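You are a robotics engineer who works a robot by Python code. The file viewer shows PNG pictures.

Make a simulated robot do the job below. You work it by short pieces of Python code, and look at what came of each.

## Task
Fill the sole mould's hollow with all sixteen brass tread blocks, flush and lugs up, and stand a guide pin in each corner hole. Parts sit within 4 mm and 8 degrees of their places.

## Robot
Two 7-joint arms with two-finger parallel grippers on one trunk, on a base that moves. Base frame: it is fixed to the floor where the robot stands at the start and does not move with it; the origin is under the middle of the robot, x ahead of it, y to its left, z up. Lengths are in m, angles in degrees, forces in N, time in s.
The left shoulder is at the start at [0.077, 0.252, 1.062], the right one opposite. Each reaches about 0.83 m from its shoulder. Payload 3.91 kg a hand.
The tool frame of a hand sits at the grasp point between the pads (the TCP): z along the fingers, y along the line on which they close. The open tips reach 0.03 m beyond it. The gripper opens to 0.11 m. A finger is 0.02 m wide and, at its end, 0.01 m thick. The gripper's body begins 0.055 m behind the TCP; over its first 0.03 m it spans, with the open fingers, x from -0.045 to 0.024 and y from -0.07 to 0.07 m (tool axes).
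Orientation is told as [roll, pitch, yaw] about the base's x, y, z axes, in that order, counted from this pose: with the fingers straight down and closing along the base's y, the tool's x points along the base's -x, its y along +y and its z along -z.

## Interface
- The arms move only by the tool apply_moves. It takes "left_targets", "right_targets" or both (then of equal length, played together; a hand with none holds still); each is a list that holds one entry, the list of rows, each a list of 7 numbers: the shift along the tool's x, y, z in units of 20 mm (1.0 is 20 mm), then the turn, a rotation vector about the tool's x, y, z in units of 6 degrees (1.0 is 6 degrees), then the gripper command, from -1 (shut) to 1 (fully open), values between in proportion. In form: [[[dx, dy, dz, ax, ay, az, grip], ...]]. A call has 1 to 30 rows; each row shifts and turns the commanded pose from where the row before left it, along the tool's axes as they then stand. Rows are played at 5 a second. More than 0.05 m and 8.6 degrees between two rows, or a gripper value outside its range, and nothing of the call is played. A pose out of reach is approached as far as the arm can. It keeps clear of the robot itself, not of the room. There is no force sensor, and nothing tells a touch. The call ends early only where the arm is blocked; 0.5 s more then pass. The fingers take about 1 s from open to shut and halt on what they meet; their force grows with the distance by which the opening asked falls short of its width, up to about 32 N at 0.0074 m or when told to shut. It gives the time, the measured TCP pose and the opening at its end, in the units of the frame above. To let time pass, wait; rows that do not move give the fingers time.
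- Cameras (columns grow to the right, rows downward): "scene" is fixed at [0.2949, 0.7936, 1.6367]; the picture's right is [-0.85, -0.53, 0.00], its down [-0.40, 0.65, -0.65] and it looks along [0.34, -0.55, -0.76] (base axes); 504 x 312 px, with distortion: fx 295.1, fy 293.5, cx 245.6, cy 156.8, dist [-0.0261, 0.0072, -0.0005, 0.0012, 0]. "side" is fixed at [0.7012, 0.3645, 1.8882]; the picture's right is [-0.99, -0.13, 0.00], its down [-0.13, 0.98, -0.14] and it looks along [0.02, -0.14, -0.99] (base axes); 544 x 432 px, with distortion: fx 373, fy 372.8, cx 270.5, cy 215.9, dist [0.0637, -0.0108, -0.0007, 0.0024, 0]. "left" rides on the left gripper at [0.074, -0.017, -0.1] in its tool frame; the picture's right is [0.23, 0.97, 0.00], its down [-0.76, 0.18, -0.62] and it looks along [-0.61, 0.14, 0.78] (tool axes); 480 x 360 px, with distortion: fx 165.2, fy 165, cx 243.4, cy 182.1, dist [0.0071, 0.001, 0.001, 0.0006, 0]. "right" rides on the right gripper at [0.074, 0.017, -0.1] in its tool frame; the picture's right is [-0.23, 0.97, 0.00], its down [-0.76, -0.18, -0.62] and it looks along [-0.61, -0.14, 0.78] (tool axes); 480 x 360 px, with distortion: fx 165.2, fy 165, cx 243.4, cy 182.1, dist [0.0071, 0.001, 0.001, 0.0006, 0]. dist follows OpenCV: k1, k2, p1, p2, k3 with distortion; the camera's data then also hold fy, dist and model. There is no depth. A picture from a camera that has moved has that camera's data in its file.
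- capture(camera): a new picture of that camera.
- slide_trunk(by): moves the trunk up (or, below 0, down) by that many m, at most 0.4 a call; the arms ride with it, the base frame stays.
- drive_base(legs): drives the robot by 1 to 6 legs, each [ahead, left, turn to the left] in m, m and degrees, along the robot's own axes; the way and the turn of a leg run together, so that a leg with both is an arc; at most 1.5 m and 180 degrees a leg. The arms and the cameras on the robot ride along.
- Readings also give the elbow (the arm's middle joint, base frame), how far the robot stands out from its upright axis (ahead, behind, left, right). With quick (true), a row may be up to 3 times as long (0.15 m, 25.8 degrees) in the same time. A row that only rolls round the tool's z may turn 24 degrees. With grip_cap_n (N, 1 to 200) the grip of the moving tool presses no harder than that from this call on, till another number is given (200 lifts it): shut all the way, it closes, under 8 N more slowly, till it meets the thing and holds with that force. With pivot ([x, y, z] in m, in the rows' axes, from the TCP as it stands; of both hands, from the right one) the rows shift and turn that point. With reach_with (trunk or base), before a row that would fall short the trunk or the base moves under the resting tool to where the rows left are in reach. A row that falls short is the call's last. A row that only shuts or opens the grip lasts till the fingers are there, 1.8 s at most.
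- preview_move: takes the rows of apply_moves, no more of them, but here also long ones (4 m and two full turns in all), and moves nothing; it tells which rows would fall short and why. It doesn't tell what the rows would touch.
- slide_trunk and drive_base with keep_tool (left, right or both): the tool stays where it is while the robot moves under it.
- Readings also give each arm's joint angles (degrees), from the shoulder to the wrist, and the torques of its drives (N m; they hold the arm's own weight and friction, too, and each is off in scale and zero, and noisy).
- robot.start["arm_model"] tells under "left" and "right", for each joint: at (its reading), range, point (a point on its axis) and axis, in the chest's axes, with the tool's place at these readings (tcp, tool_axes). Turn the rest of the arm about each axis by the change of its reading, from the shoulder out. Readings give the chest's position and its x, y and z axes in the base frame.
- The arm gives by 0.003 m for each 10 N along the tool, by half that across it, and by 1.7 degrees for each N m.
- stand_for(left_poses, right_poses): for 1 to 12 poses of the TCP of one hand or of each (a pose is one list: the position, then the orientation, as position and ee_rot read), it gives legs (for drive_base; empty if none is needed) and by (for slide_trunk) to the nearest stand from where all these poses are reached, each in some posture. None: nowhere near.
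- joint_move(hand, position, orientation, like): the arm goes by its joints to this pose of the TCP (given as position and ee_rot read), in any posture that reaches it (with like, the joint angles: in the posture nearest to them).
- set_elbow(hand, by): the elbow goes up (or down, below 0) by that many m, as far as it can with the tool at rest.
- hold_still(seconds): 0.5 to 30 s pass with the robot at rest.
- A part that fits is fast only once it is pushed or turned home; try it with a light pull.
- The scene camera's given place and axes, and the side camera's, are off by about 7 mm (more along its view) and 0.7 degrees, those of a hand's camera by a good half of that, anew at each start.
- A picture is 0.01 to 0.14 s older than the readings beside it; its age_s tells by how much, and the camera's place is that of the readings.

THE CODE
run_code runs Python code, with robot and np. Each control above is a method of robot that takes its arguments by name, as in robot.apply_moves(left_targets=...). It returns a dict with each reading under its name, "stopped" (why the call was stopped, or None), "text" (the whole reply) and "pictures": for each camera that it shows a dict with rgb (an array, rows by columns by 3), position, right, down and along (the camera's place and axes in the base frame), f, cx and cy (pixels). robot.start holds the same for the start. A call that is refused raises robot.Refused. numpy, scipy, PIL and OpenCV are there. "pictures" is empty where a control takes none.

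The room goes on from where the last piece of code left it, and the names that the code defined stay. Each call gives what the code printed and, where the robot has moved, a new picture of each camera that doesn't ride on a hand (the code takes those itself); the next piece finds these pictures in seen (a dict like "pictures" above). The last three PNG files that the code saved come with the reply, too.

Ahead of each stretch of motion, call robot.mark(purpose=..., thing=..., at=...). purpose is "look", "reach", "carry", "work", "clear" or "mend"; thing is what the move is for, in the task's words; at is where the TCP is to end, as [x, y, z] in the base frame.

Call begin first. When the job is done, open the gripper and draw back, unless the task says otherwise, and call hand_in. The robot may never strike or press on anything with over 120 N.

Request:
begin()

```text
The code runs in /workdir/runs/start0.
time: 0.0
left_position: [0.3192, 0.3854, 1.1065]
left_ee_rot: [0.0, -0.1, 0.2]
left_width: 0.1101
left_joint angles: [26.8, 105.0, 44.4, 122.1, -54.4, 112.0, -133.9]
left_joint torques: [6.13, 12.81, 5.86, -3.73, 0.0, 0.09, 0.03]
left_elbow: [0.1072, 0.5677, 1.1667]
right_position: [0.4323, 0.0054, 1.1286]
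right_ee_rot: [0.0, 0.0, 0.1]
right_width: 0.1099
right_joint angles: [140.8, 7.3, -67.1, 86.4, 108.6, -115.2, 87.1]
right_joint torques: [19.02, -0.69, 8.11, -0.64, -0.25, -0.05, -0.02]
right_elbow: [0.388, -0.2698, 1.1803]
trunk travel left (down, up): [-0.325, 0.189]
robot x, y, heading: [-0.0013, -0.0027, -0.2]
stands out: [0.484, 0.311, 0.643, 0.336]
chest position: [0.0604, 0.0003, 1.0729]
chest axes: [[0.8457, 0.0, -0.5337], [0.0, 1.0, 0.0], [0.5337, 0.0, 0.8457]]
at 0 s; pictures: scene, side
```

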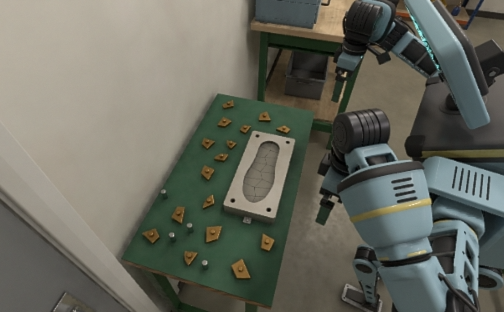

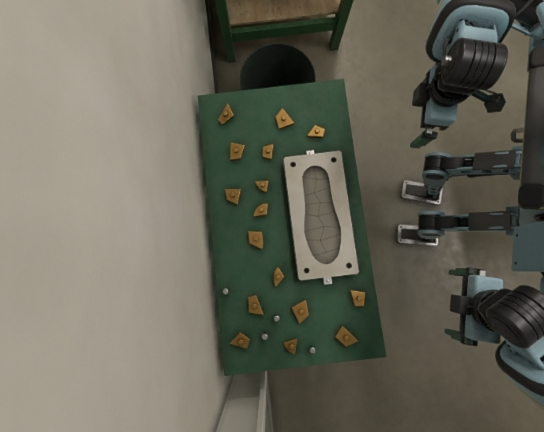

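```python
import cv2, json
from PIL import Image
print(robot.start.keys())
print(robot.start['arm_model'])
for k,v in robot.start['pictures'].items():
    print(k,{a:(b if a!='rgb' else b.shape) for a,b in v.items()})
def save(name,img,s=1,interp=cv2.INTER_CUBIC):
    if s!=1: img=cv2.resize(img,None,fx=s,fy=s,interpolation=interp)
    Image.fromarray(img).save(name)
P0=robot.start['pictures']
save('side.png',P0['side']['rgb'][70:390,180:400],4)
save('scene.png',P0['scene']['rgb'][80:312,110:330],5)
l=robot.capture(camera='left'); r=robot.capture(camera='right')
print(l.keys(), l['text'])
save('hands.png',np.hstack([l['pictures']['left']['rgb'],r['pictures']['right']['rgb']]),2)
```

```text
dict_keys(['stopped', 'text', 'time', 'left_position', 'left_ee_rot', 'left_width', 'left_joint angles', 'left_joint torques', 'left_elbow', 'right_position', 'right_ee_rot', 'right_width', 'right_joint angles', 'right_joint torques', 'right_elbow', 'trunk travel left (down, up)', 'robot x, y, heading', 'stands out', 'chest position', 'chest axes', 'pictures', 'arm_model'])
{'left': {'at': [26.77, 105.0, 44.41, 122.14, -54.41, 112.03, -133.9], 'range': [[-66.0, 170.0], [-23.0, 147.0], [-147.0, 147.0], [2.0, 144.0], [-164.0, 164.0], [-115.0, 115.0], [-172.0, 172.0]], 'point': [[0.02, 0.182, 0.0], [0.02, 0.252, 0.0], [0.0084, 0.3484, 0.0231], [-0.0088, 0.568, 0.1047], [0.0274, 0.5241, 0.1902], [0.0993, 0.3847, 0.3282], [0.1286, 0.3847, 0.2817]], 'axis': [[0.0, -1.0, 0.0], [0.8928, 0.0, 0.4505], [0.1166, -0.9659, -0.2311], [0.9356, 0.1849, -0.3007], [-0.3442, 0.6672, -0.6606], [0.6084, 0.6944, 0.3843], [-0.5337, -0.0004, 0.8457]], 'slides': [False, False, False, False, False, False, False], 'tcp': [0.2007, 0.3848, 0.1676], 'tool_axes': [[-0.8456, -0.0013, -0.5337], [-0.0013, 1.0, -0.0004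], [0.5337, 0.0004, -0.8457]]}, 'right': {'at': [140.76, 7.27, -67.09, 86.42, 108.63, -115.17, 87.12], 'range': [[-66.0, 170.0], [-23.0, 147.0], [-147.0, 147.0], [2.0, 144.0], [-164.0, 164.0], [-115.0, 115.0], [-172.0, 172.0]], 'point': [[0.02, -0.182, 0.0], [0.02, -0.252, 0.0], [0.0826, -0.2646, 0.0767], [0.222, -0.2667, 0.2658], [0.2227, -0.1833, 0.3259], [0.1834, 0.0055, 0.4061], [0.2128, 0.0055, 0.3596]], 'axis': [[0.0, -1.0, 0.0], [0.7745, 0.0, -0.6325], [0.6274, -0.1266, 0.7683], [-0.7446, -0.3861, 0.5445], [-0.1881, 0.904, 0.3838], [0.8447, -0.0505, 0.5328], [0.5335, -0.0003, -0.8458]], 'slides': [False, False, False, False, False, False, False], 'tcp': [0.2848, 0.0055, 0.2454], 'tool_axes': [[-0.8458, 0.0003, -0.5335], [0.0004, 1.0, -0.0001], [0.5335, -0.0003, -0.8458]]}}
scene {'position': array([0.2949, 0.7936, 1.6367]), 'right': array([-0.8485, -0.5293,  0.    ]), 'down': array([-0.4031,  0.6462, -0.6481]), 'along': array([ 0.343 , -0.5499, -0.7616]), 'f': 295.1, 'cx': 245.6, 'cy': 156.8, 'fy': 293.5, 'dist': array([-0.0261,  0.0072, -0.0005,  0.0012,  0.    ]), 'model': 'radial', 'age_s': 0.024, 'rgb': (312, 504, 3)}
right {'position': array([0.3575, 0.0223, 1.2276]), 'right': array([2.278e-01, 9.737e-01, 4.000e-04]), 'down': array([ 0.7618, -0.1784,  0.6228]), 'along': array([ 0.6064, -0.1416, -0.7824]), 'f': 165.2, 'cx': 243.4, 'cy': 182.1, 'fy': 165.0, 'dist': array([0.0071, 0.001 , 0.001 , 0.0006, 0.    ]), 'model': 'radial', 'age_s': 0.019, 'rgb': (360, 480, 3)}
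left {'position': array([0.2464, 0.3693, 1.2077]), 'right': array([-2.283e-01,  9.737e-01, -1.000e-04]), 'down': array([0.7615, 0.1786, 0.6231]), 'along': array([ 0.6066,  0.1421, -0.7821]), 'f': 165.2, 'cx': 243.4, 'cy': 182.1, 'fy': 165.0, 'dist': array([0.0071, 0.001 , 0.001 , 0.0006, 0.    ]), 'model': 'radial', 'age_s': 0.047, 'rgb': (360, 480, 3)}
side {'position': array([0.7012, 0.3645, 1.8882]), 'right': array([-0.9915, -0.1304,  0.    ]), 'down': array([-0.1291,  0.9817, -0.14  ]), 'along': array([ 0.0183, -0.1388, -0.9901]), 'f': 373.0, 'cx': 270.5, 'cy': 215.9, 'fy': 372.8, 'dist': array([ 0.0637, -0.0108, -0.0007,  0.0024,  0.    ]), 'model': 'radial', 'age_s': 0.029, 'rgb': (432, 544, 3)}
dict_keys(['stopped', 'text', 'taken', 'pictures']) taken
at 0 s; pictures: side.png, scene.png, hands.png
```

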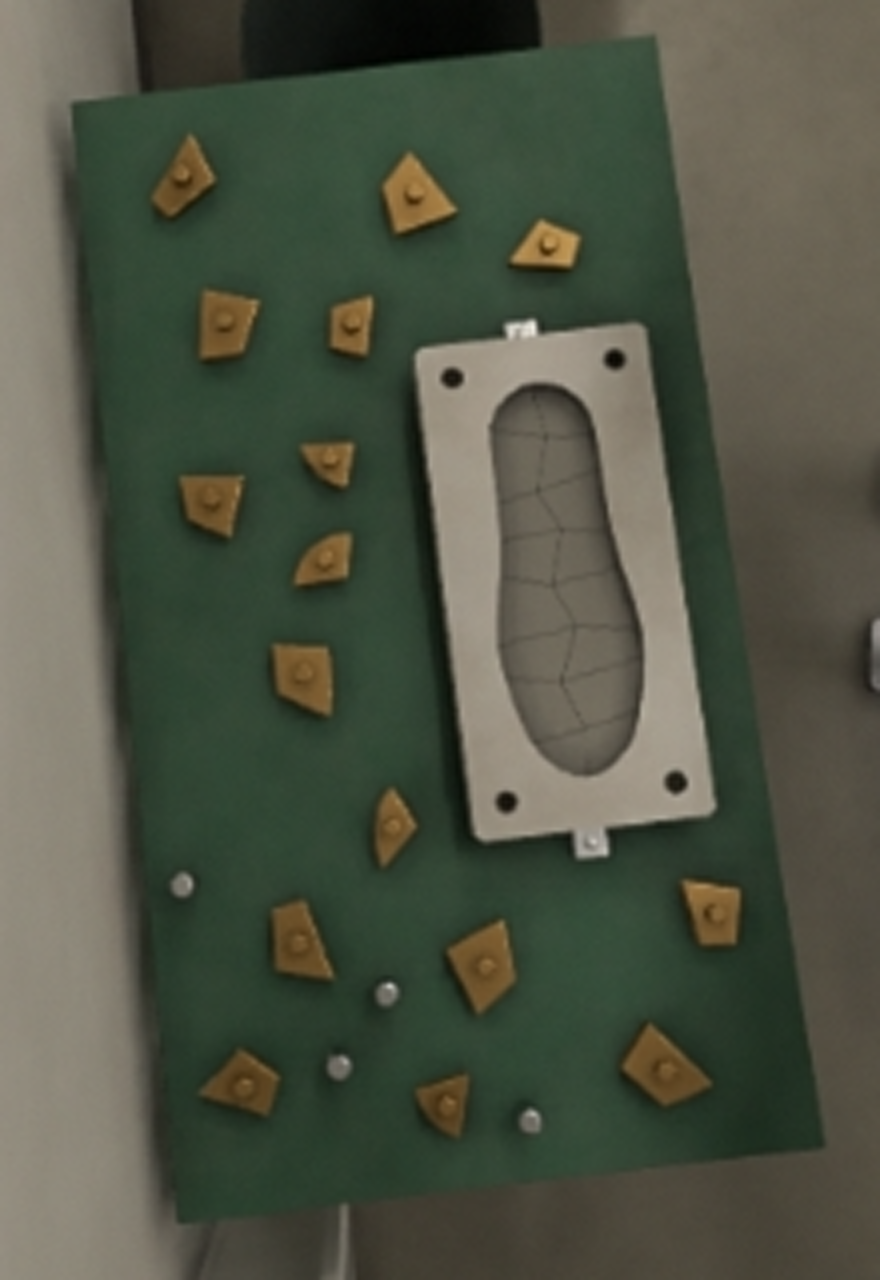

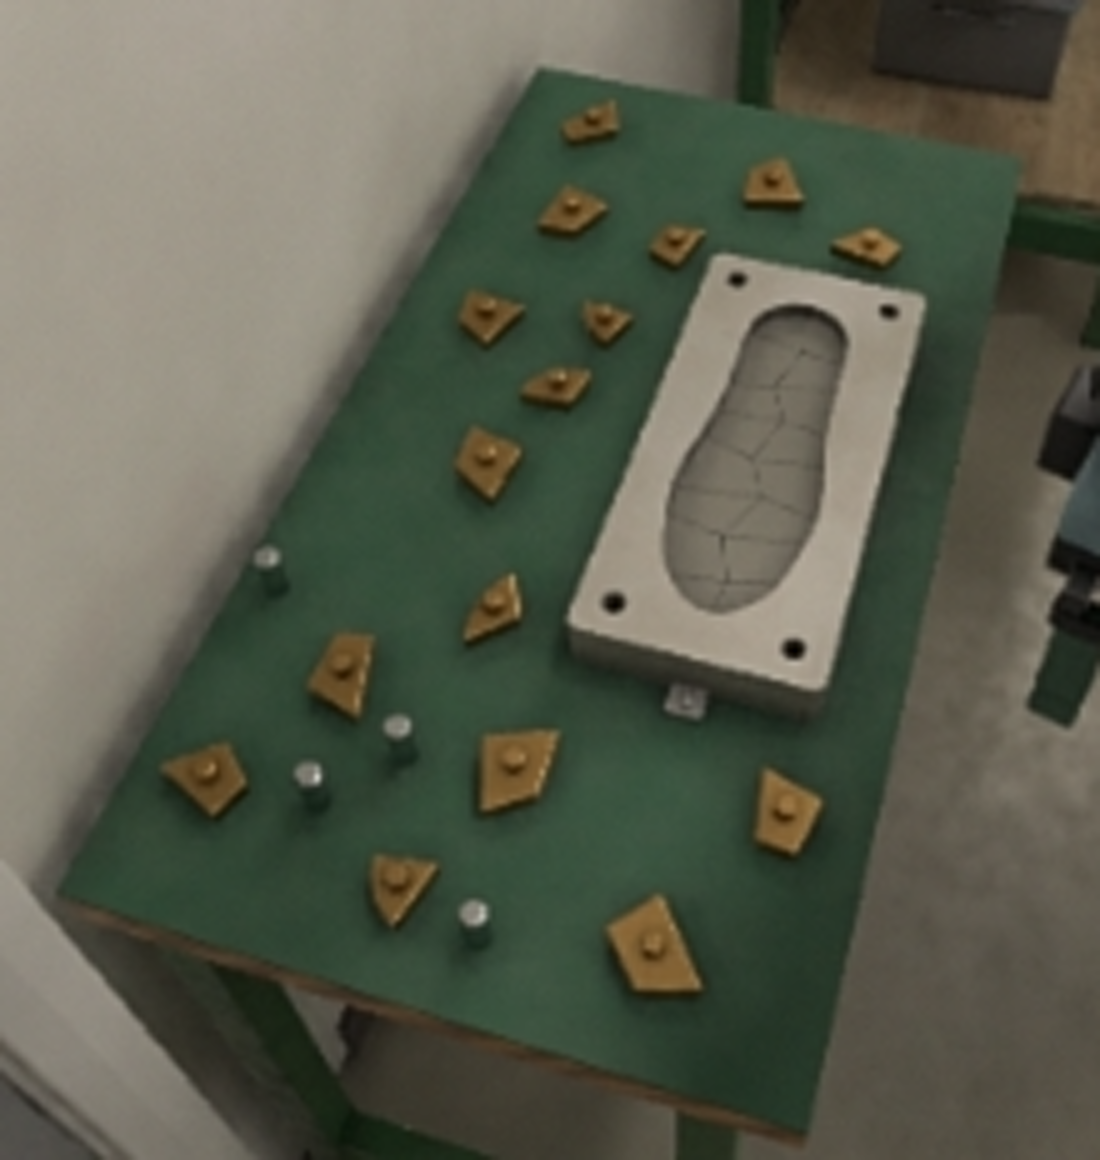

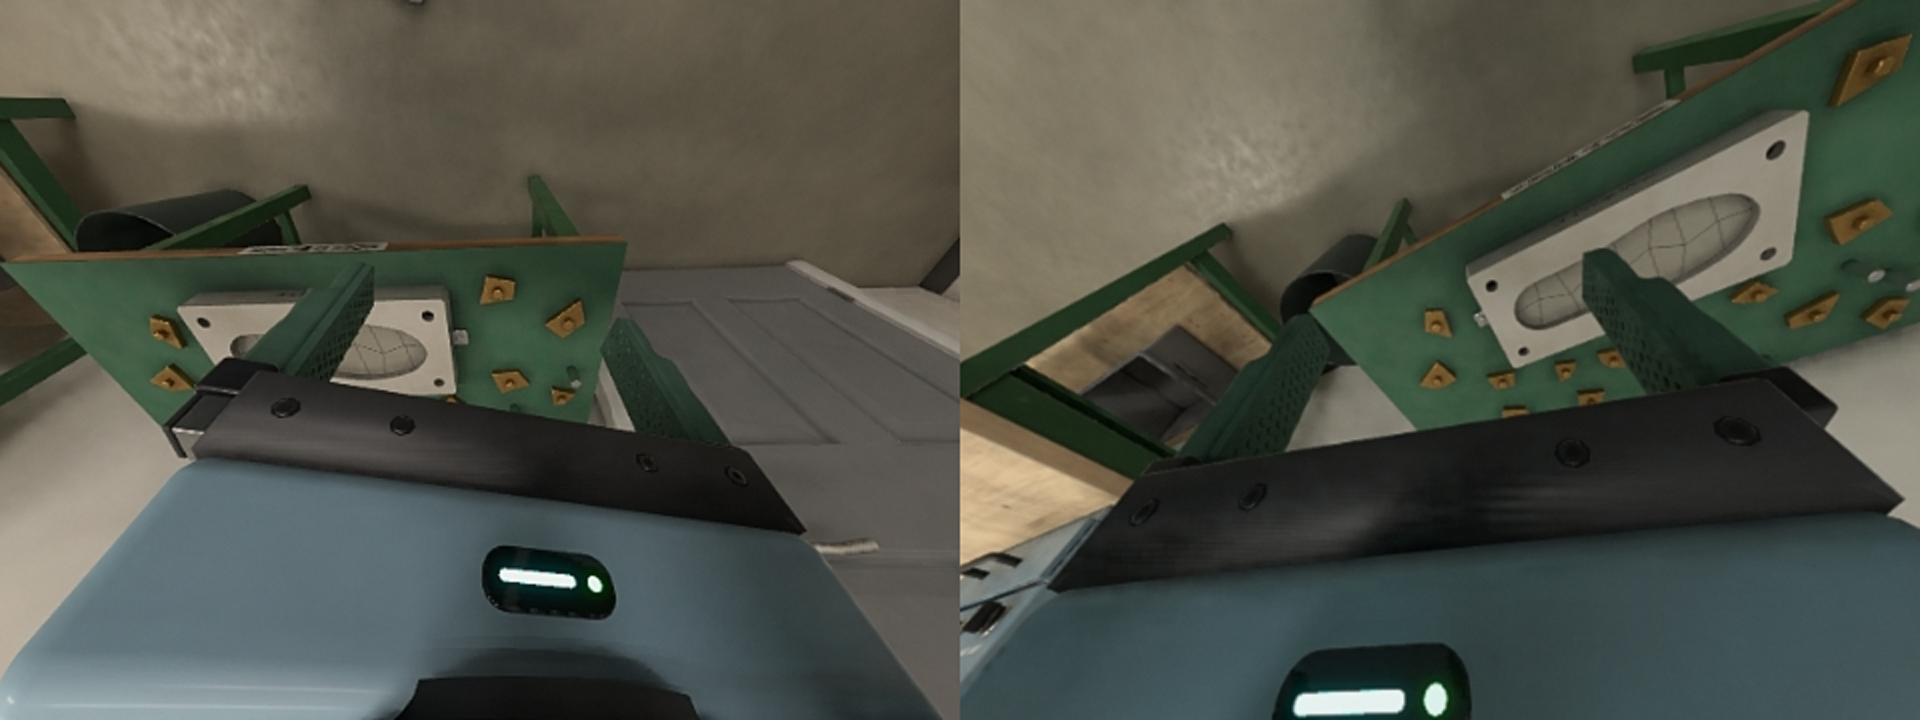

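```python
from scipy.spatial.transform import Rotation as Rot
from scipy.optimize import least_squares
class Cam:
    def __init__(s,p):
        s.pos=np.array(p['position'],float); R=np.array([p['right'],p['down'],p['along']],float)
        u,_,vt=np.linalg.svd(R); s.R=u@vt
        s.K=np.array([[p['f'],0,p['cx']],[0,p.get('fy',p['f']),p['cy']],[0,0,1.]]); s.d=np.array(p['dist'],float); s.rgb=p['rgb']
    def proj(s,X):
        X=np.asarray(X,float); sh=X.shape[:-1]
        Y=(X.reshape(-1,3)-s.pos)@s.R.T
        z=np.maximum(Y[:,2],1e-4); x=Y[:,0]/z; y=Y[:,1]/z
        k1,k2,p1,p2,k3=s.d; r2=x*x+y*y; f=1+k1*r2+k2*r2*r2+k3*r2**3
        xd=x*f+2*p1*x*y+p2*(r2+2*x*x); yd=y*f+p1*(r2+2*y*y)+2*p2*x*y
        return np.stack([s.K[0,0]*xd+s.K[0,2],s.K[1,1]*yd+s.K[1,2]],-1).reshape(sh+(2,))
    def ray(s,uv):
        uv=np.asarray(uv,float); sh=uv.shape[:-1]
        n=cv2.undistortPointsIter(uv.reshape(-1,1,2),s.K,s.d,None,None,(3,40,1e-9)).reshape(-1,2)
        v=np.c_[n,np.ones(len(n))]@s.R
        return (v/np.linalg.norm(v,axis=1,keepdims=True)).reshape(sh+(3,))
    def onz(s,uv,z):
        v=s.ray(uv); return s.pos+v*((z-s.pos[2])/v[...,2])[...,None]
    def ortho(s,x0,x1,y0,y1,z,res,rgb=None):
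        # image: rows = -x (top is far), cols = -y (left is robot's left)
        xs=np.arange(x1,x0,-res); ys=np.arange(y1,y0,-res)
        X,Y=np.meshgrid(xs,ys,indexing='ij'); uv=s.proj(np.stack([X,Y,np.full_like(X,z)],-1)).astype(np.float32)
        return cv2.remap(s.rgb if rgb is None else rgb,uv[...,0],uv[...,1],cv2.INTER_CUBIC)
def tri(cams,uvs):
    A=np.zeros((3,3));b=np.zeros(3)
    for c,uv in zip(cams,uvs):
        v=c.ray(uv); M=np.eye(3)-np.outer(v,v); A+=M;b+=M@c.pos
    X=np.linalg.solve(A,b)
    return X,[np.round(c.proj(X)-uv,1) for c,uv in zip(cams,uvs)]
def avg(cam,n=8):
    ps=[robot.capture(camera=cam)['pictures'][cam] for i in range(n)]
    p=dict(ps[0]); a=np.array([q['rgb'] for q in ps],float); 
    p['rgb']=a.mean(0).round().astype(np.uint8); p['f32']=a.mean(0).astype(np.float32); p['sd']=a.std(0).mean()
    return p
A0={k:avg(k,12) for k in ['side','scene','left','right']}
print({k:v['sd'] for k,v in A0.items()})
C0={k:Cam(v) for k,v in A0.items()}
sd=lambda x,y:np.array([(x+.5)/4-.5+180,(y+.5)/4-.5+70])
sc=lambda x,y:np.array([(x+.5)/5-.5+110,(y+.5)/5-.5+80])
prs={'h1':((452,377),(737,279)),'h2':((614,358),(888,311)),'h3':((506,801),(614,602)),'h4':((676,782),(793,649)),
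't1':((73,102),(540,68)),'t2':((656,36),(1022,158)),'t3':((178,1222),(58,888)),'t4':((825,1146),(806,1132)),
'pin1':((182,884),(267,558)),'pin2':((386,993),(397,727)),'pin3':((339,1066),(308,773)),'pin4':((530,1120),(474,912)),
'lug':((665,1070),(653,942)),'lug2':((182,175),(593,117))}
for k,(a,b) in prs.items():
    X,e=tri([C0['side'],C0['scene']],[sd(*a),sc(*b)]); print(k,X.round(4),e)
save('side.png',A0['side']['rgb'][70:390,180:400],4)
save('hands.png',np.vstack([A0['left']['rgb'][100:230,60:320],A0['right']['rgb'][40:170,220:480]]),5)
```

```text
{'side': np.float64(0.7166131359197564), 'scene': np.float64(0.7477677434177409), 'left': np.float64(3.3658917541588003), 'right': np.float64(3.5136405768307966)}
h1 [0.6861 0.0552 0.7954] [array([-3.7,  2.7]), array([ 3.3, -0.9])]
h2 [0.5675 0.0252 0.7976] [array([-3.7,  2.5]), array([ 3.2, -0.9])]
h3 [0.6055 0.3611 0.7908] [array([-2.7,  2. ]), array([ 2.9, -0.6])]
h4 [0.4858 0.3307 0.7933] [array([-2.8,  1.8]), array([ 2.9, -0.7])]
t1 [ 1.0182 -0.1409  0.7443] [array([-4.5,  3.5]), array([ 3.7, -0.9])]
t2 [ 0.5622 -0.2493  0.7594] [array([-4.5,  3.2]), array([ 3.5, -1.3])]
t3 [0.8019 0.6933 0.7388] [array([-2.6,  2.9]), array([ 3.6, -0.7])]
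t4 [0.3423 0.5727 0.7425] [array([-1.9,  1.3]), array([ 2.3, -0.5])]
pin1 [0.8318 0.4531 0.7807] [array([-3.1,  2.7]), array([ 3.5, -0.6])]
pin2 [0.6739 0.5081 0.7821] [array([-2.7,  2.3]), array([ 3.1, -0.6])]
pin3 [0.7007 0.5625 0.7824] [array([-2.7,  2.5]), array([ 3.3, -0.7])]
pin4 [0.5612 0.5791 0.7822] [array([-2.3,  2. ]), array([ 2.8, -0.6])]
lug [0.4668 0.534  0.7658] [array([-2.2,  1.6]), array([ 2.6, -0.6])]
lug2 [ 0.9182 -0.085   0.7646] [array([-4.3,  3.3]), array([ 3.6, -0.9])]
at 0 s; pictures: side.png, hands.png
```

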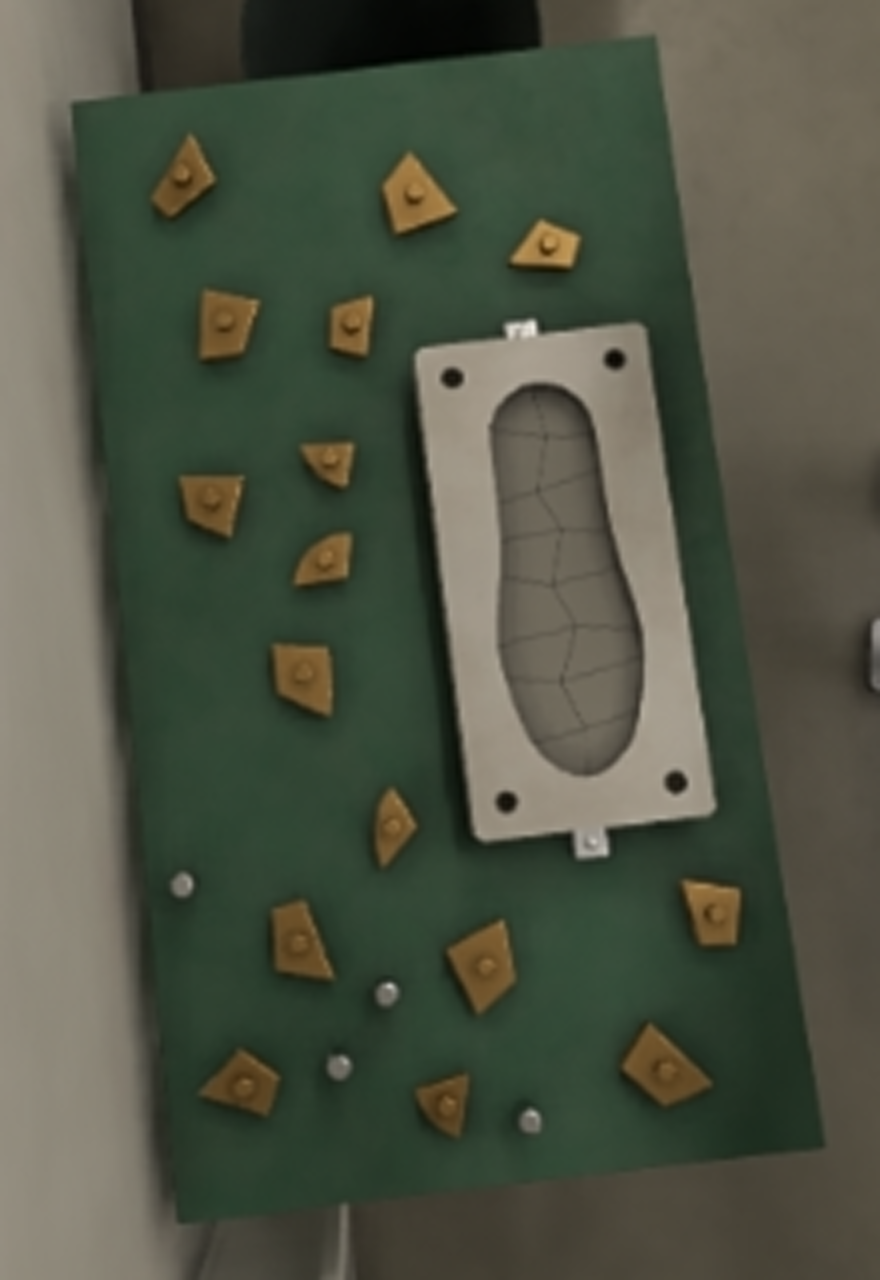

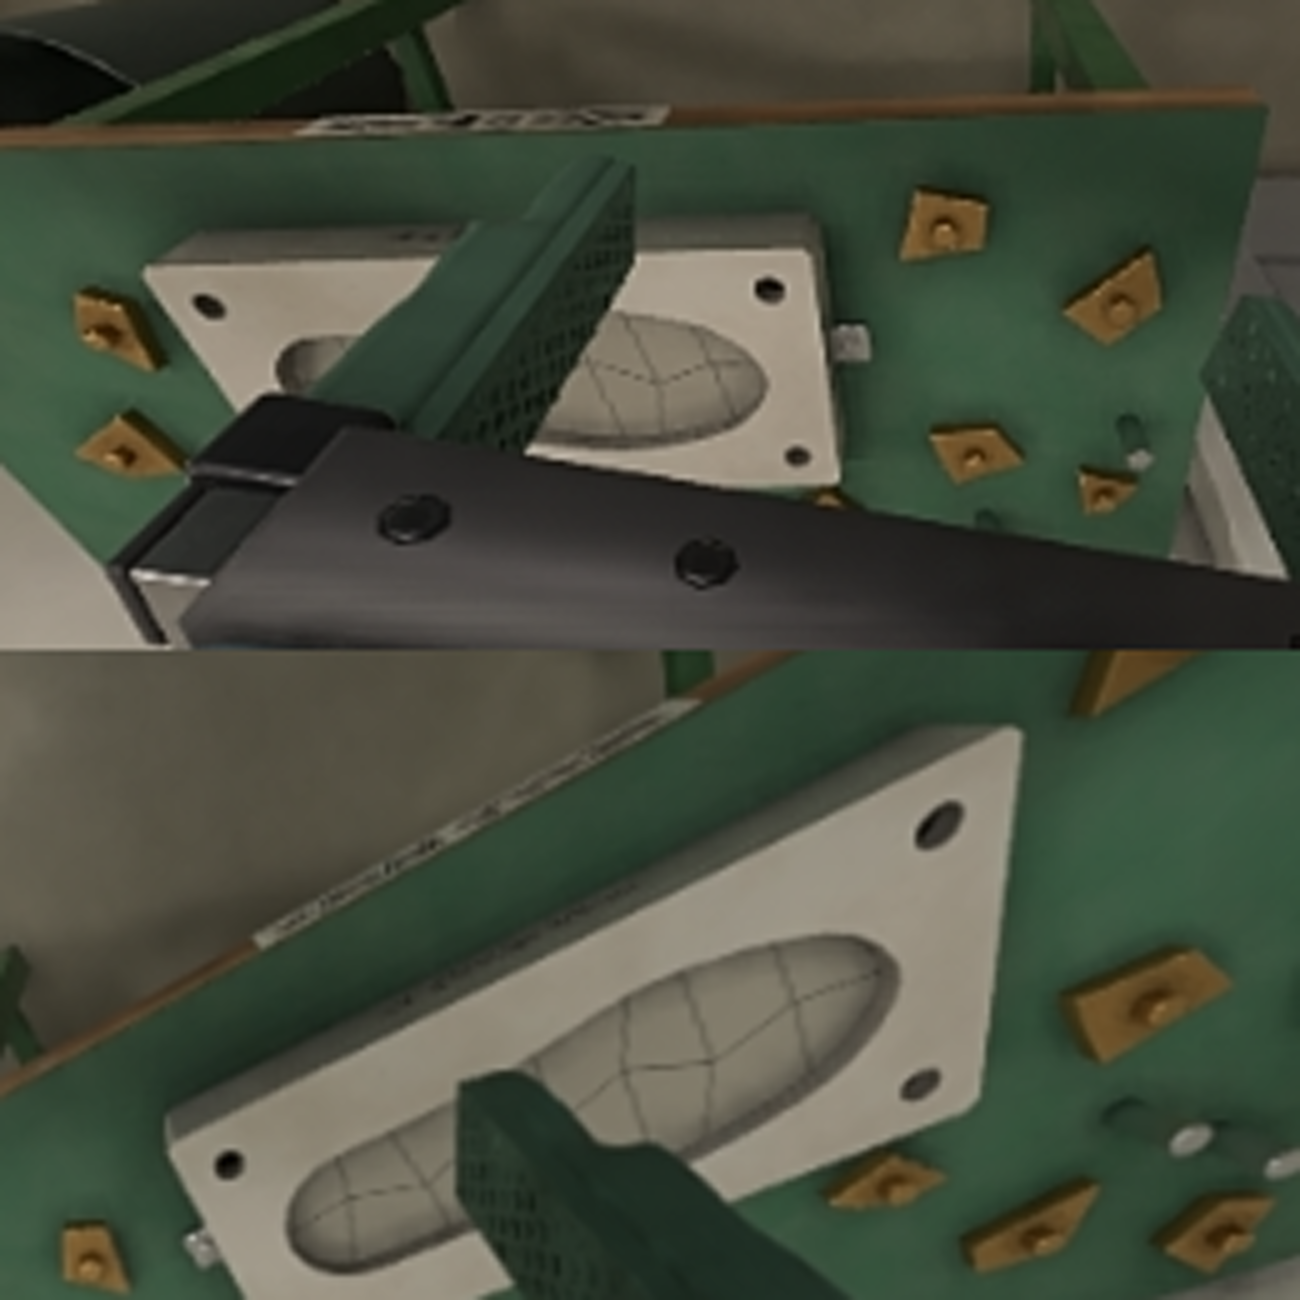

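```python
lf=lambda x,y:np.array([(x+.5)/5-.5+60,(y+.5)/5-.5+100])
rt=lambda x,y:np.array([(x+.5)/5-.5+220,(y-650+.5)/5-.5+40])
obs=[]
for k,(a,b) in prs.items(): obs+= [(k,'side',sd(*a)),(k,'scene',sc(*b))]
more={'lugA':((716,913),(785,808)),'lugB':((486,965),(513,758)),'lugC':((548,243),(869,241)),'lugD':((414,193),(772,178)),'lugE':((393,826),(495,603)),'lugF':((298,942),(341,663)),'lugG':((448,1105),(394,877)),'lugH':((244,1085),(207,768))}
for k,(a,b) in more.items(): obs+= [(k,'side',sd(*a)),(k,'scene',sc(*b))]
obs+=[('h2','left',lf(208,305)),('h4','left',lf(769,289)),('h3','left',lf(797,456)),('t4','left',lf(1268,104)),('lug','left',lf(1120,311)),('lugA','left',lf(945,234)),('lugB','left',lf(974,460)),('pin4','left',lf(1139,460)),('lugC','left',lf(99,337)),('lugD','left',lf(119,459)),('lugG','left',lf(1102,497)),
('h2','right',rt(229,1165)),('h4','right',rt(939,824)),('h3','right',rt(920,1084)),('pin2','right',rt(1190,1139)),('lugC','right',rt(90,1267)),('lugB','right',rt(1159,1009)),('lugE','right',rt(897,1191)),('lugF','right',rt(1043,1244)),('lugH','right',rt(1235,1243)),('h1','right',np.array([1523/2-480-.25,351/2-.25]))]
obs=[o for o in obs if not(o[0]=='lugH' and o[1]=='right')]
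import copy
def corr(c,p):
    d=copy.copy(c); d.pos=c.pos+c.R.T@p[:3]; d.R=Rot.from_rotvec(p[3:6]).as_matrix().T@c.R; return d
names=sorted(set(o[0] for o in obs)); cn=['side','scene','left','right']
X0=np.array([tri([C0[o[1]] for o in obs if o[0]==n],[o[2] for o in obs if o[0]==n])[0] for n in names])
sig={'side':[.005,.005,.008]+[.008]*3,'scene':[.005,.005,.008]+[.008]*3,'left':[.0025,.0025,.004]+[.005]*3,'right':[.0025,.0025,.004]+[.005]*3}
def res(v):
    cs={k:corr(C0[k],v[6*i:6*i+6]) for i,k in enumerate(cn)}; X=dict(zip(names,v[24:].reshape(-1,3)))
    r=[(cs[c].proj(X[n])-uv)/.4 for n,c,uv in obs]
    r+=[v[6*i:6*i+6]/sig[k] for i,k in enumerate(cn)]
    for g in (['h1','h2','h3','h4'],['t1','t2','t3','t4'],[n for n in names if n[:3]=='lug'],[n for n in names if n[:3]=='pin']):
        z=np.array([X[n][2] for n in g]); r.append((z-z.mean())/.0003)
    return np.concatenate(r)
s=least_squares(res,np.r_[np.zeros(24),X0.ravel()],loss='soft_l1',x_scale=.01)
print(s.cost, s.x[:24].reshape(4,6).round(4))
XB=dict(zip(names,s.x[24:].reshape(-1,3)))
for n in names: print(n,XB[n].round(4))
r=res(s.x)[:2*len(obs)].reshape(-1,2)*.4
print([(o[0],o[1],e.round(1)) for o,e in zip(obs,r) if np.abs(e).max()>.6])
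CORR={k:s.x[6*i:6*i+6].copy() for i,k in enumerate(cn)}
C1={k:corr(C0[k],CORR[k]) for k in cn}
zt=XB['t1'][2]; zm=XB['h1'][2]
o=C1['side'].ortho(.32,1.02,-.25,.72,zt+.01,.0006)
save('ortho.png',o)
om=C1['side'].ortho(.46,.72,-.02,.42,zm-.01,.0003)
save('om.png',np.clip((om.astype(float)-70)*2.5,0,255).astype(np.uint8))
```

```text
16.779522423945593 [[-0.0009  0.0038 -0.0024 -0.0087 -0.0002 -0.0123]
 [ 0.0019 -0.0022 -0.0016  0.0073  0.0118  0.0028]
 [-0.001  -0.0019 -0.0063  0.0023 -0.0086  0.0003]
 [ 0.0017  0.0009  0.0122 -0.0007 -0.0018  0.0013]]
h1 [0.6778 0.0651 0.8178]
h2 [0.5617 0.0344 0.8178]
h3 [0.5976 0.3664 0.8178]
h4 [0.4809 0.3356 0.8178]
lug [0.4622 0.5353 0.7947]
lug2 [ 0.9032 -0.0682  0.7946]
lugA [0.4378 0.4235 0.7947]
lugB [0.5962 0.4831 0.7946]
lugC [ 0.6194 -0.0551  0.7946]
lugD [ 0.7257 -0.0794  0.7946]
lugE [0.6745 0.3957 0.7946]
lugF [0.7309 0.4871 0.7947]
lugG [0.6102 0.5814 0.7946]
lugH [0.7537 0.5887 0.7947]
pin1 [0.8168 0.4569 0.8137]
pin2 [0.6631 0.5106 0.8138]
pin3 [0.6894 0.5632 0.8138]
pin4 [0.5539 0.5796 0.8138]
t1 [ 1.0006 -0.1225  0.7741]
t2 [ 0.5569 -0.2406  0.7741]
t3 [0.7866 0.6901 0.7741]
t4 [0.3401 0.5728 0.774 ]
[('lugG', 'scene', array([0.7, 0. ]))]
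at 0 s; pictures: ortho.png, om.png
```

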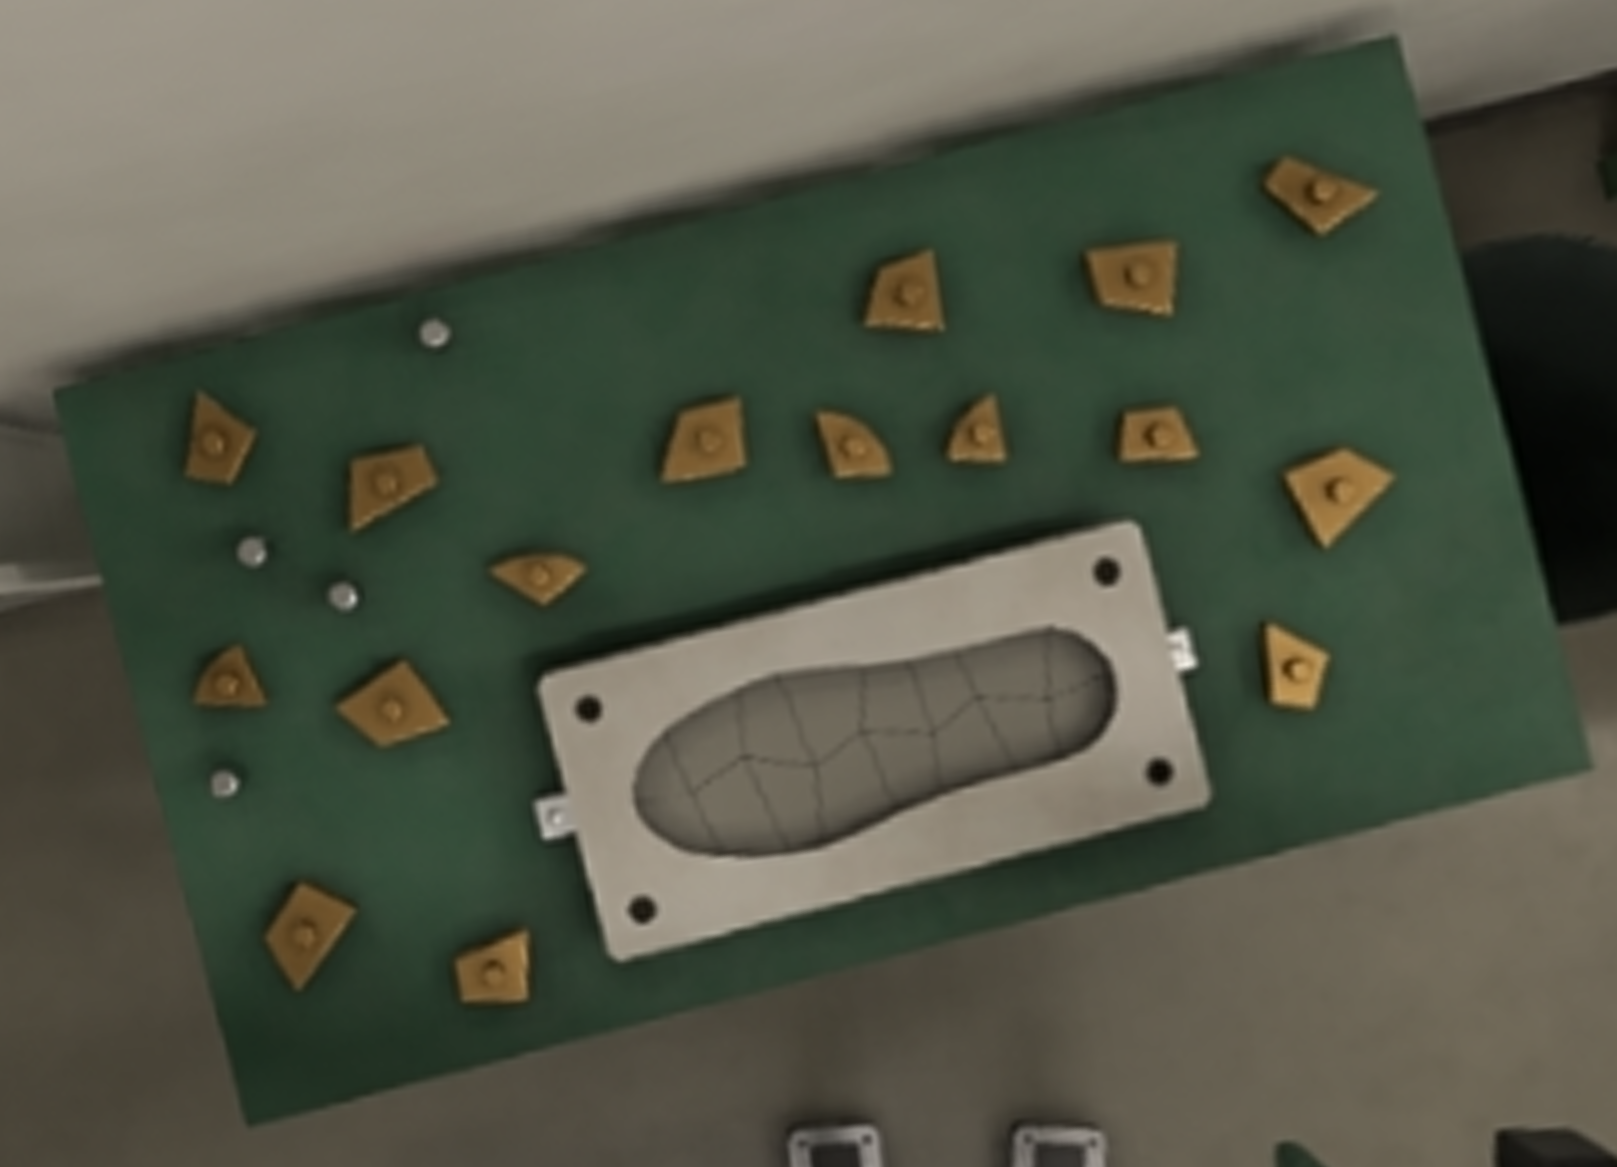

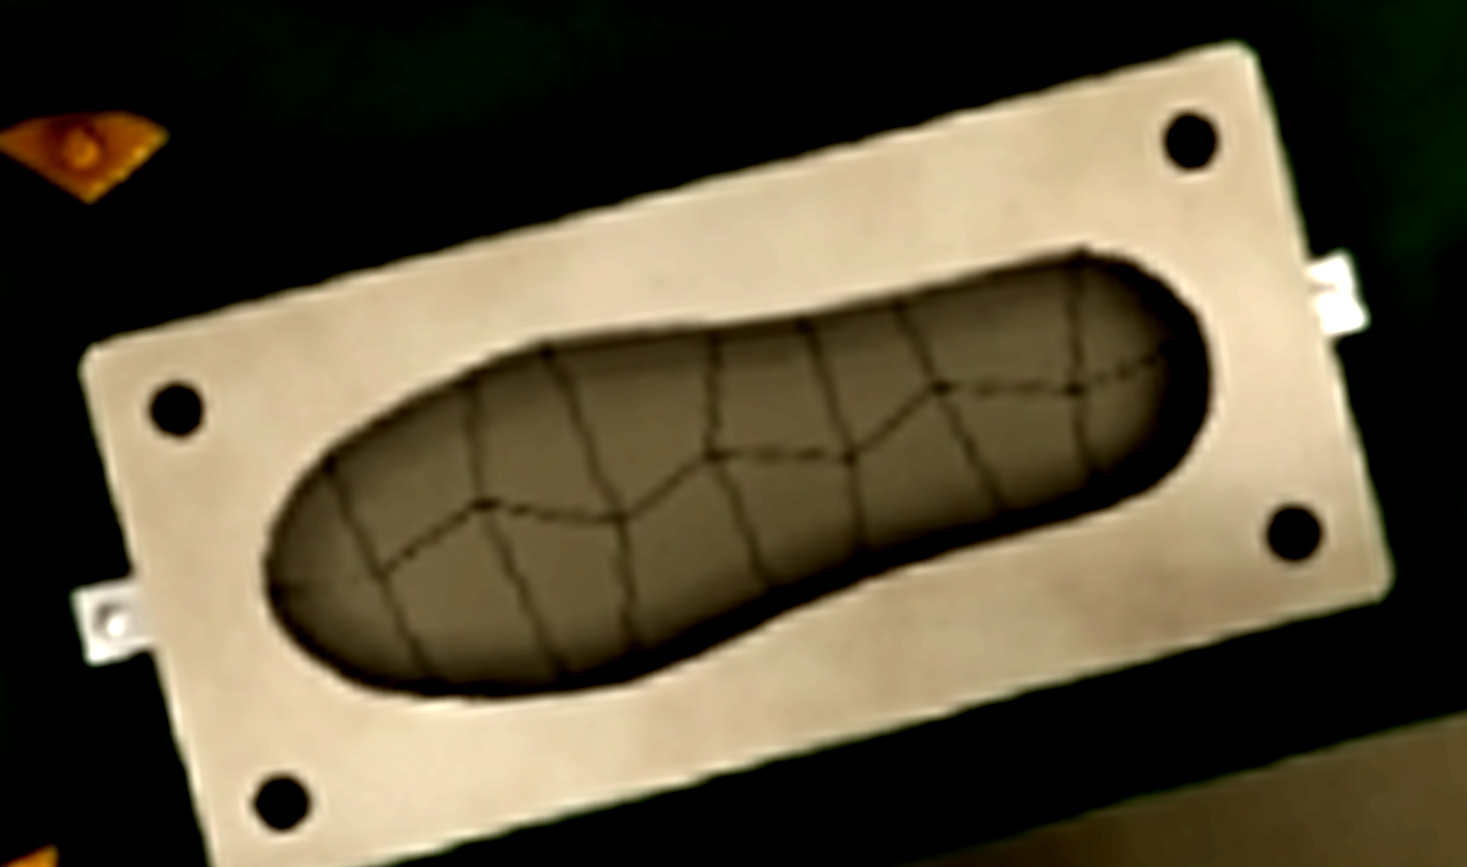

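```python
from scipy import ndimage as ndi
from scipy.optimize import linear_sum_assignment
def om2w(p): p=np.array(p,float); return np.stack([.72-p[...,1]*.0003,.42-p[...,0]*.0003],-1)
N=om2w([(268,590),(382,577),(485,505),(620,520),(712,455),(850,458),(941,386),(1075,388),(1203,335)])
T=om2w([(328,460),(470,378),(545,347),(716,328),(805,318),(897,297),(1080,250)])
B=om2w([(432,693),(568,690),(638,675),(775,610),(866,575),(1015,530),(1092,503)])
res_=.0003
omt=C1['side'].ortho(.46,.72,-.02,.42,zm,res_).astype(float).mean(2)
lab,n=ndi.label(omt<138); hol=ndi.binary_fill_holes(lab==lab[480,750])
m=hol.astype(np.uint8).copy()
w2om=lambda p:np.stack([(.42-p[...,1])/.0003,(.72-p[...,0])/.0003],-1)
def ln(a,b,ext=0):
    b=b+(b-a)/np.linalg.norm(b-a)*ext
    cv2.line(m,tuple(w2om(a).round().astype(int).tolist()),tuple(w2om(b).round().astype(int).tolist()),0,2)
for i in range(1,7): ln(N[i],N[i+1])
ln(N[1],N[0],.01); ln(N[7],N[8],.01)
for i in range(7): ln(N[i+1],T[i],.01); ln(N[i+1],B[i],.01)
lab,n=ndi.label(m); print(n)
cells={}
for i in range(1,n+1):
    r,c=np.nonzero(lab==i)
    if len(r)<1000: continue
    ct=max(cv2.findContours((lab==i).astype(np.uint8),0,1)[0],key=len)[:,0]
    cen=om2w(np.c_[c,r]).mean(0)
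    cells[i]=dict(cen=cen,poly=om2w(ct),area=len(r)*.09)
ax=(N[0]-N[8]);ax/=np.linalg.norm(ax); nx=np.array([ax[1],-ax[0]])
cs=list(cells.values()); mid=(N[0]+N[8])/2
far=sorted([c for c in cs if (c['cen']-mid)@nx>0],key=lambda c:-c['cen']@ax); near=sorted([c for c in cs if (c['cen']-mid)@nx<=0],key=lambda c:-c['cen']@ax)
print(len(far),len(near))
cells={**{f'F{i}':c for i,c in enumerate(far)},**{f'N{i}':c for i,c in enumerate(near)}}
ob=C1['side'].ortho(.32,1.02,-.25,.72,zt+.010,.0004).astype(float)
g=ob[...,0]-ob[...,1]
g2=ob[...,0]-0.75*ob[...,1]
lab,n=ndi.label((g>6)&(ob[...,0]-ob[...,2]>32)); blocks=[]
for i in range(1,n+1):
    mk=ndi.binary_fill_holes(lab==i); r,c=np.nonzero(mk)
    if not 1500<len(r)<20000: continue
    f=lambda p:np.stack([1.02-p[...,1]*.0004,.72-p[...,0]*.0004],-1)
    ct=max(cv2.findContours(mk.astype(np.uint8),0,1)[0],key=len)[:,0]
    blocks.append(dict(cen=f(np.c_[c,r]).mean(0),poly=f(ct),area=len(r)*.16))
print(len(blocks))
def radial(d):
    v=d['poly']-d['cen']; a=np.degrees(np.arctan2(v[:,1],v[:,0]))%360; 
    return np.interp(np.arange(360),a,np.linalg.norm(v,axis=1),period=360)*1000
cost=np.zeros((16,16)); ang=np.zeros((16,16)); ck=list(cells)
for i,b in enumerate(blocks):
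    rb=radial(b)
    for j,k in enumerate(ck):
        rc=radial(cells[k]); e=[np.sqrt(np.var(np.roll(rb,a)-rc)+.3*(np.mean(rb-rc)+1.2)**2) for a in range(360)]
        cost[i,j]=min(e); ang[i,j]=(np.argmin(e)+180)%360-180
I,J=linear_sum_assignment(cost)
BL={}
for i,j in zip(I,J):
    o=np.argsort(cost[i]); b=blocks[i]; b['turn']=ang[i,j]; BL[ck[j]]=b
    print(ck[j],b['cen'].round(3),cells[ck[j]]['cen'].round(3),'turn',ang[i,j],'cost',cost[i,j].round(2),[(ck[q],cost[i,q].round(2)) for q in o[:3]],round(b['area']),round(cells[ck[j]]['area']))
im=C1['side'].ortho(.46,.72,-.02,.42,zm,.0003).copy()
def R2(a): a=np.radians(a); return np.array([[np.cos(a),-np.sin(a)],[np.sin(a),np.cos(a)]])
for k,b in BL.items():
    p=(b['poly']-b['cen'])@R2(b['turn']).T+cells[k]['cen']
    cv2.polylines(im,[w2om(p).round().astype(np.int32)],True,(255,200,0),1); cv2.putText(im,k,tuple((w2om(cells[k]['cen'])+[-15,8]).astype(int).tolist()),0,.7,(255,255,255),2)
save('om.png',im)
im=C1['side'].ortho(.32,1.02,-.25,.72,zt+.01,.0006).copy()
for k,b in BL.items(): cv2.putText(im,k,(int((.72-b['cen'][1])/.0006)+30,int((1.02-b['cen'][0])/.0006)-30),0,.9,(255,255,255),2)
save('ortho.png',im)
```

```text
13
9 4
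16
Traceback (most recent call last):
  File "code4", line 56, in <module>
    print(ck[j],b['cen'].round(3),cells[ck[j]]['cen'].round(3),'turn',ang[i,j],'cost',cost[i,j].round(2),[(ck[q],cost[i,q].round(2)) for q in o[:3]],round(b['area']),round(cells[ck[j]]['area']))
                                                                                                           ~~^^^
IndexError: list index out of range
at 0 s; pictures: none, as the robot has not moved
```

```python
from scipy.interpolate import splprep, splev
rim0=np.array([(268,570),(285,505),(328,455),(400,412),(470,376),(545,345),(630,331),(716,326),(805,316),(897,295),(1000,268),(1080,249),(1150,268),(1200,325),(1210,400),(1175,472),(1092,510),(1015,533),(940,555),(866,578),(775,615),(700,652),(638,678),(568,693),(500,698),(432,694),(350,680),(290,635)],float)
tck,u=splprep(np.vstack([rim0,rim0[:1]]).T,s=0,per=True)
uu=np.linspace(0,1,200,endpoint=False); p=np.array(splev(uu,tck)).T; d=np.array(splev(uu,tck,der=1)).T; nr=np.c_[d[:,1],-d[:,0]]/np.linalg.norm(d,axis=1)[:,None]
ts=np.arange(-12,12.1,.5); q=p[:,None]+nr[:,None]*ts[None,:,None]
pr=ndi.map_coordinates(omt,[q[...,1],q[...,0]],order=1); gr=ndi.gaussian_filter1d(pr,4,axis=1,order=1)
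off=ndi.gaussian_filter1d(ts[gr.argmax(1)],1.5,mode='wrap'); rimp=p+nr*off[:,None]; RIM=om2w(rimp)
m=np.zeros(omt.shape,np.uint8); cv2.fillPoly(m,[rimp.round().astype(np.int32)],1)
for i in range(1,7): ln(N[i],N[i+1])
ln(N[1],N[0],.01); ln(N[7],N[8],.01)
for i in range(7): ln(N[i+1],T[i],.01); ln(N[i+1],B[i],.01)
lab,n=ndi.label(m); cs=[]
for i in range(1,n+1):
    r,c=np.nonzero(lab==i)
    if len(r)<1000: continue
    ct=max(cv2.findContours((lab==i).astype(np.uint8),0,1)[0],key=len)[:,0]
    cs.append(dict(cen=om2w(np.c_[c,r]).mean(0),poly=om2w(ct),area=len(r)*.09))
far=sorted([c for c in cs if (c['cen']-mid)@nx>0],key=lambda c:-c['cen']@ax); near=sorted([c for c in cs if (c['cen']-mid)@nx<=0],key=lambda c:-c['cen']@ax)
print(len(far),len(near))
cells={**{f'F{i}':c for i,c in enumerate(far)},**{f'N{i}':c for i,c in enumerate(near)}}
cost=np.zeros((16,16)); ang=np.zeros((16,16)); ck=list(cells)
for i,b in enumerate(blocks):
    rb=radial(b)
    for j,k in enumerate(ck):
        rc=radial(cells[k]); e=[np.sqrt(np.var(np.roll(rb,a)-rc)+.3*(np.mean(rb-rc)+1.2)**2) for a in range(360)]
        cost[i,j]=min(e); ang[i,j]=(np.argmin(e)+180)%360-180
I,J=linear_sum_assignment(cost)
BL={}
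for i,j in zip(I,J):
    o=np.argsort(cost[i]); b=blocks[i]; b['turn']=ang[i,j]; BL[ck[j]]=b
    print(ck[j],b['cen'].round(3),cells[ck[j]]['cen'].round(3),'turn',ang[i,j],'cost',cost[i,j].round(2),[(ck[q],float(cost[i,q].round(2))) for q in o[:3]],round(b['area']),round(cells[ck[j]]['area']))
im=C1['side'].ortho(.46,.72,-.02,.42,zm,.0003).copy()
def R2(a): a=np.radians(a); return np.array([[np.cos(a),-np.sin(a)],[np.sin(a),np.cos(a)]])
for k,b in BL.items():
    p=(b['poly']-b['cen'])@R2(b['turn']).T+cells[k]['cen']
    cv2.polylines(im,[w2om(p).round().astype(np.int32)],True,(255,200,0),1); cv2.putText(im,k,tuple((w2om(cells[k]['cen'])+[-15,8]).astype(int).tolist()),0,.7,(255,255,255),2)
save('om.png',im)
im=C1['side'].ortho(.32,1.02,-.25,.72,zt+.01,.0006).copy()
for k,b in BL.items(): cv2.putText(im,k,(int((.72-b['cen'][1])/.0006)+30,int((1.02-b['cen'][0])/.0006)-30),0,.9,(255,255,255),2)
save('ortho.png',im)
```

```text
8 8
N2 [ 0.903 -0.069] [0.543 0.248] turn 135.0 cost 1.57 [('N2', 1.57), ('F2', 1.68), ('N1', 3.07)] 1658 1496
F6 [0.854 0.039] [0.624 0.12 ] turn 7.0 cost 1.67 [('F3', 1.61), ('F6', 1.67), ('N3', 1.88)] 1941 1746
N5 [0.843 0.176] [0.573 0.143] turn 20.0 cost 1.27 [('N5', 1.27), ('F3', 1.97), ('F1', 2.15)] 1661 1560
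F0 [0.759 0.133] [0.56  0.326] turn 12.0 cost 1.48 [('F0', 1.48), ('F7', 1.96), ('F5', 2.49)] 982 873
N4 [0.754 0.59 ] [0.563 0.181] turn 31.0 cost 0.92 [('N4', 0.92), ('F4', 1.55), ('N6', 1.71)] 1369 1398
F1 [0.755 0.297] [0.579 0.297] turn -160.0 cost 1.39 [('F1', 1.39), ('N3', 2.66), ('N5', 2.99)] 1878 1733
F5 [0.758 0.027] [0.611 0.159] turn -73.0 cost 1.51 [('F5', 1.51), ('F6', 2.15), ('N4', 2.16)] 1296 1155
N7 [0.752 0.209] [0.594 0.078] turn -84.0 cost 0.93 [('N7', 0.93), ('N6', 2.06), ('N0', 2.07)] 1217 1222
F2 [0.73  0.488] [0.589 0.26 ] turn 83.0 cost 1.49 [('F2', 1.49), ('N2', 1.8), ('N1', 2.28)] 1639 1475
F3 [ 0.726 -0.081] [0.6   0.228] turn -113.0 cost 1.63 [('F3', 1.63), ('F6', 2.84), ('N3', 3.22)] 2269 2026
N0 [0.675 0.396] [0.53  0.315] turn 148.0 cost 1.28 [('N0', 1.28), ('N7', 1.29), ('N6', 2.42)] 1054 992
N6 [ 0.619 -0.055] [0.585 0.112] turn 22.0 cost 2.07 [('N4', 1.54), ('F4', 1.99), ('N6', 2.07)] 1501 1243
F7 [0.611 0.582] [0.625 0.083] turn -91.0 cost 1.06 [('F7', 1.06), ('F0', 1.67), ('F5', 2.59)] 948 918
N3 [0.596 0.484] [0.549 0.213] turn -100.0 cost 1.62 [('N3', 1.62), ('F1', 2.29), ('F3', 2.44)] 1967 1789
N1 [0.462 0.536] [0.535 0.278] turn 60.0 cost 1.21 [('N1', 1.21), ('F6', 2.49), ('N4', 3.22)] 1879 1808
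F4 [0.438 0.422] [0.603 0.188] turn -94.0 cost 1.68 [('F4', 1.68), ('N4', 1.73), ('F6', 1.91)] 1562 1380
at 0 s; pictures: om.png, ortho.png
```

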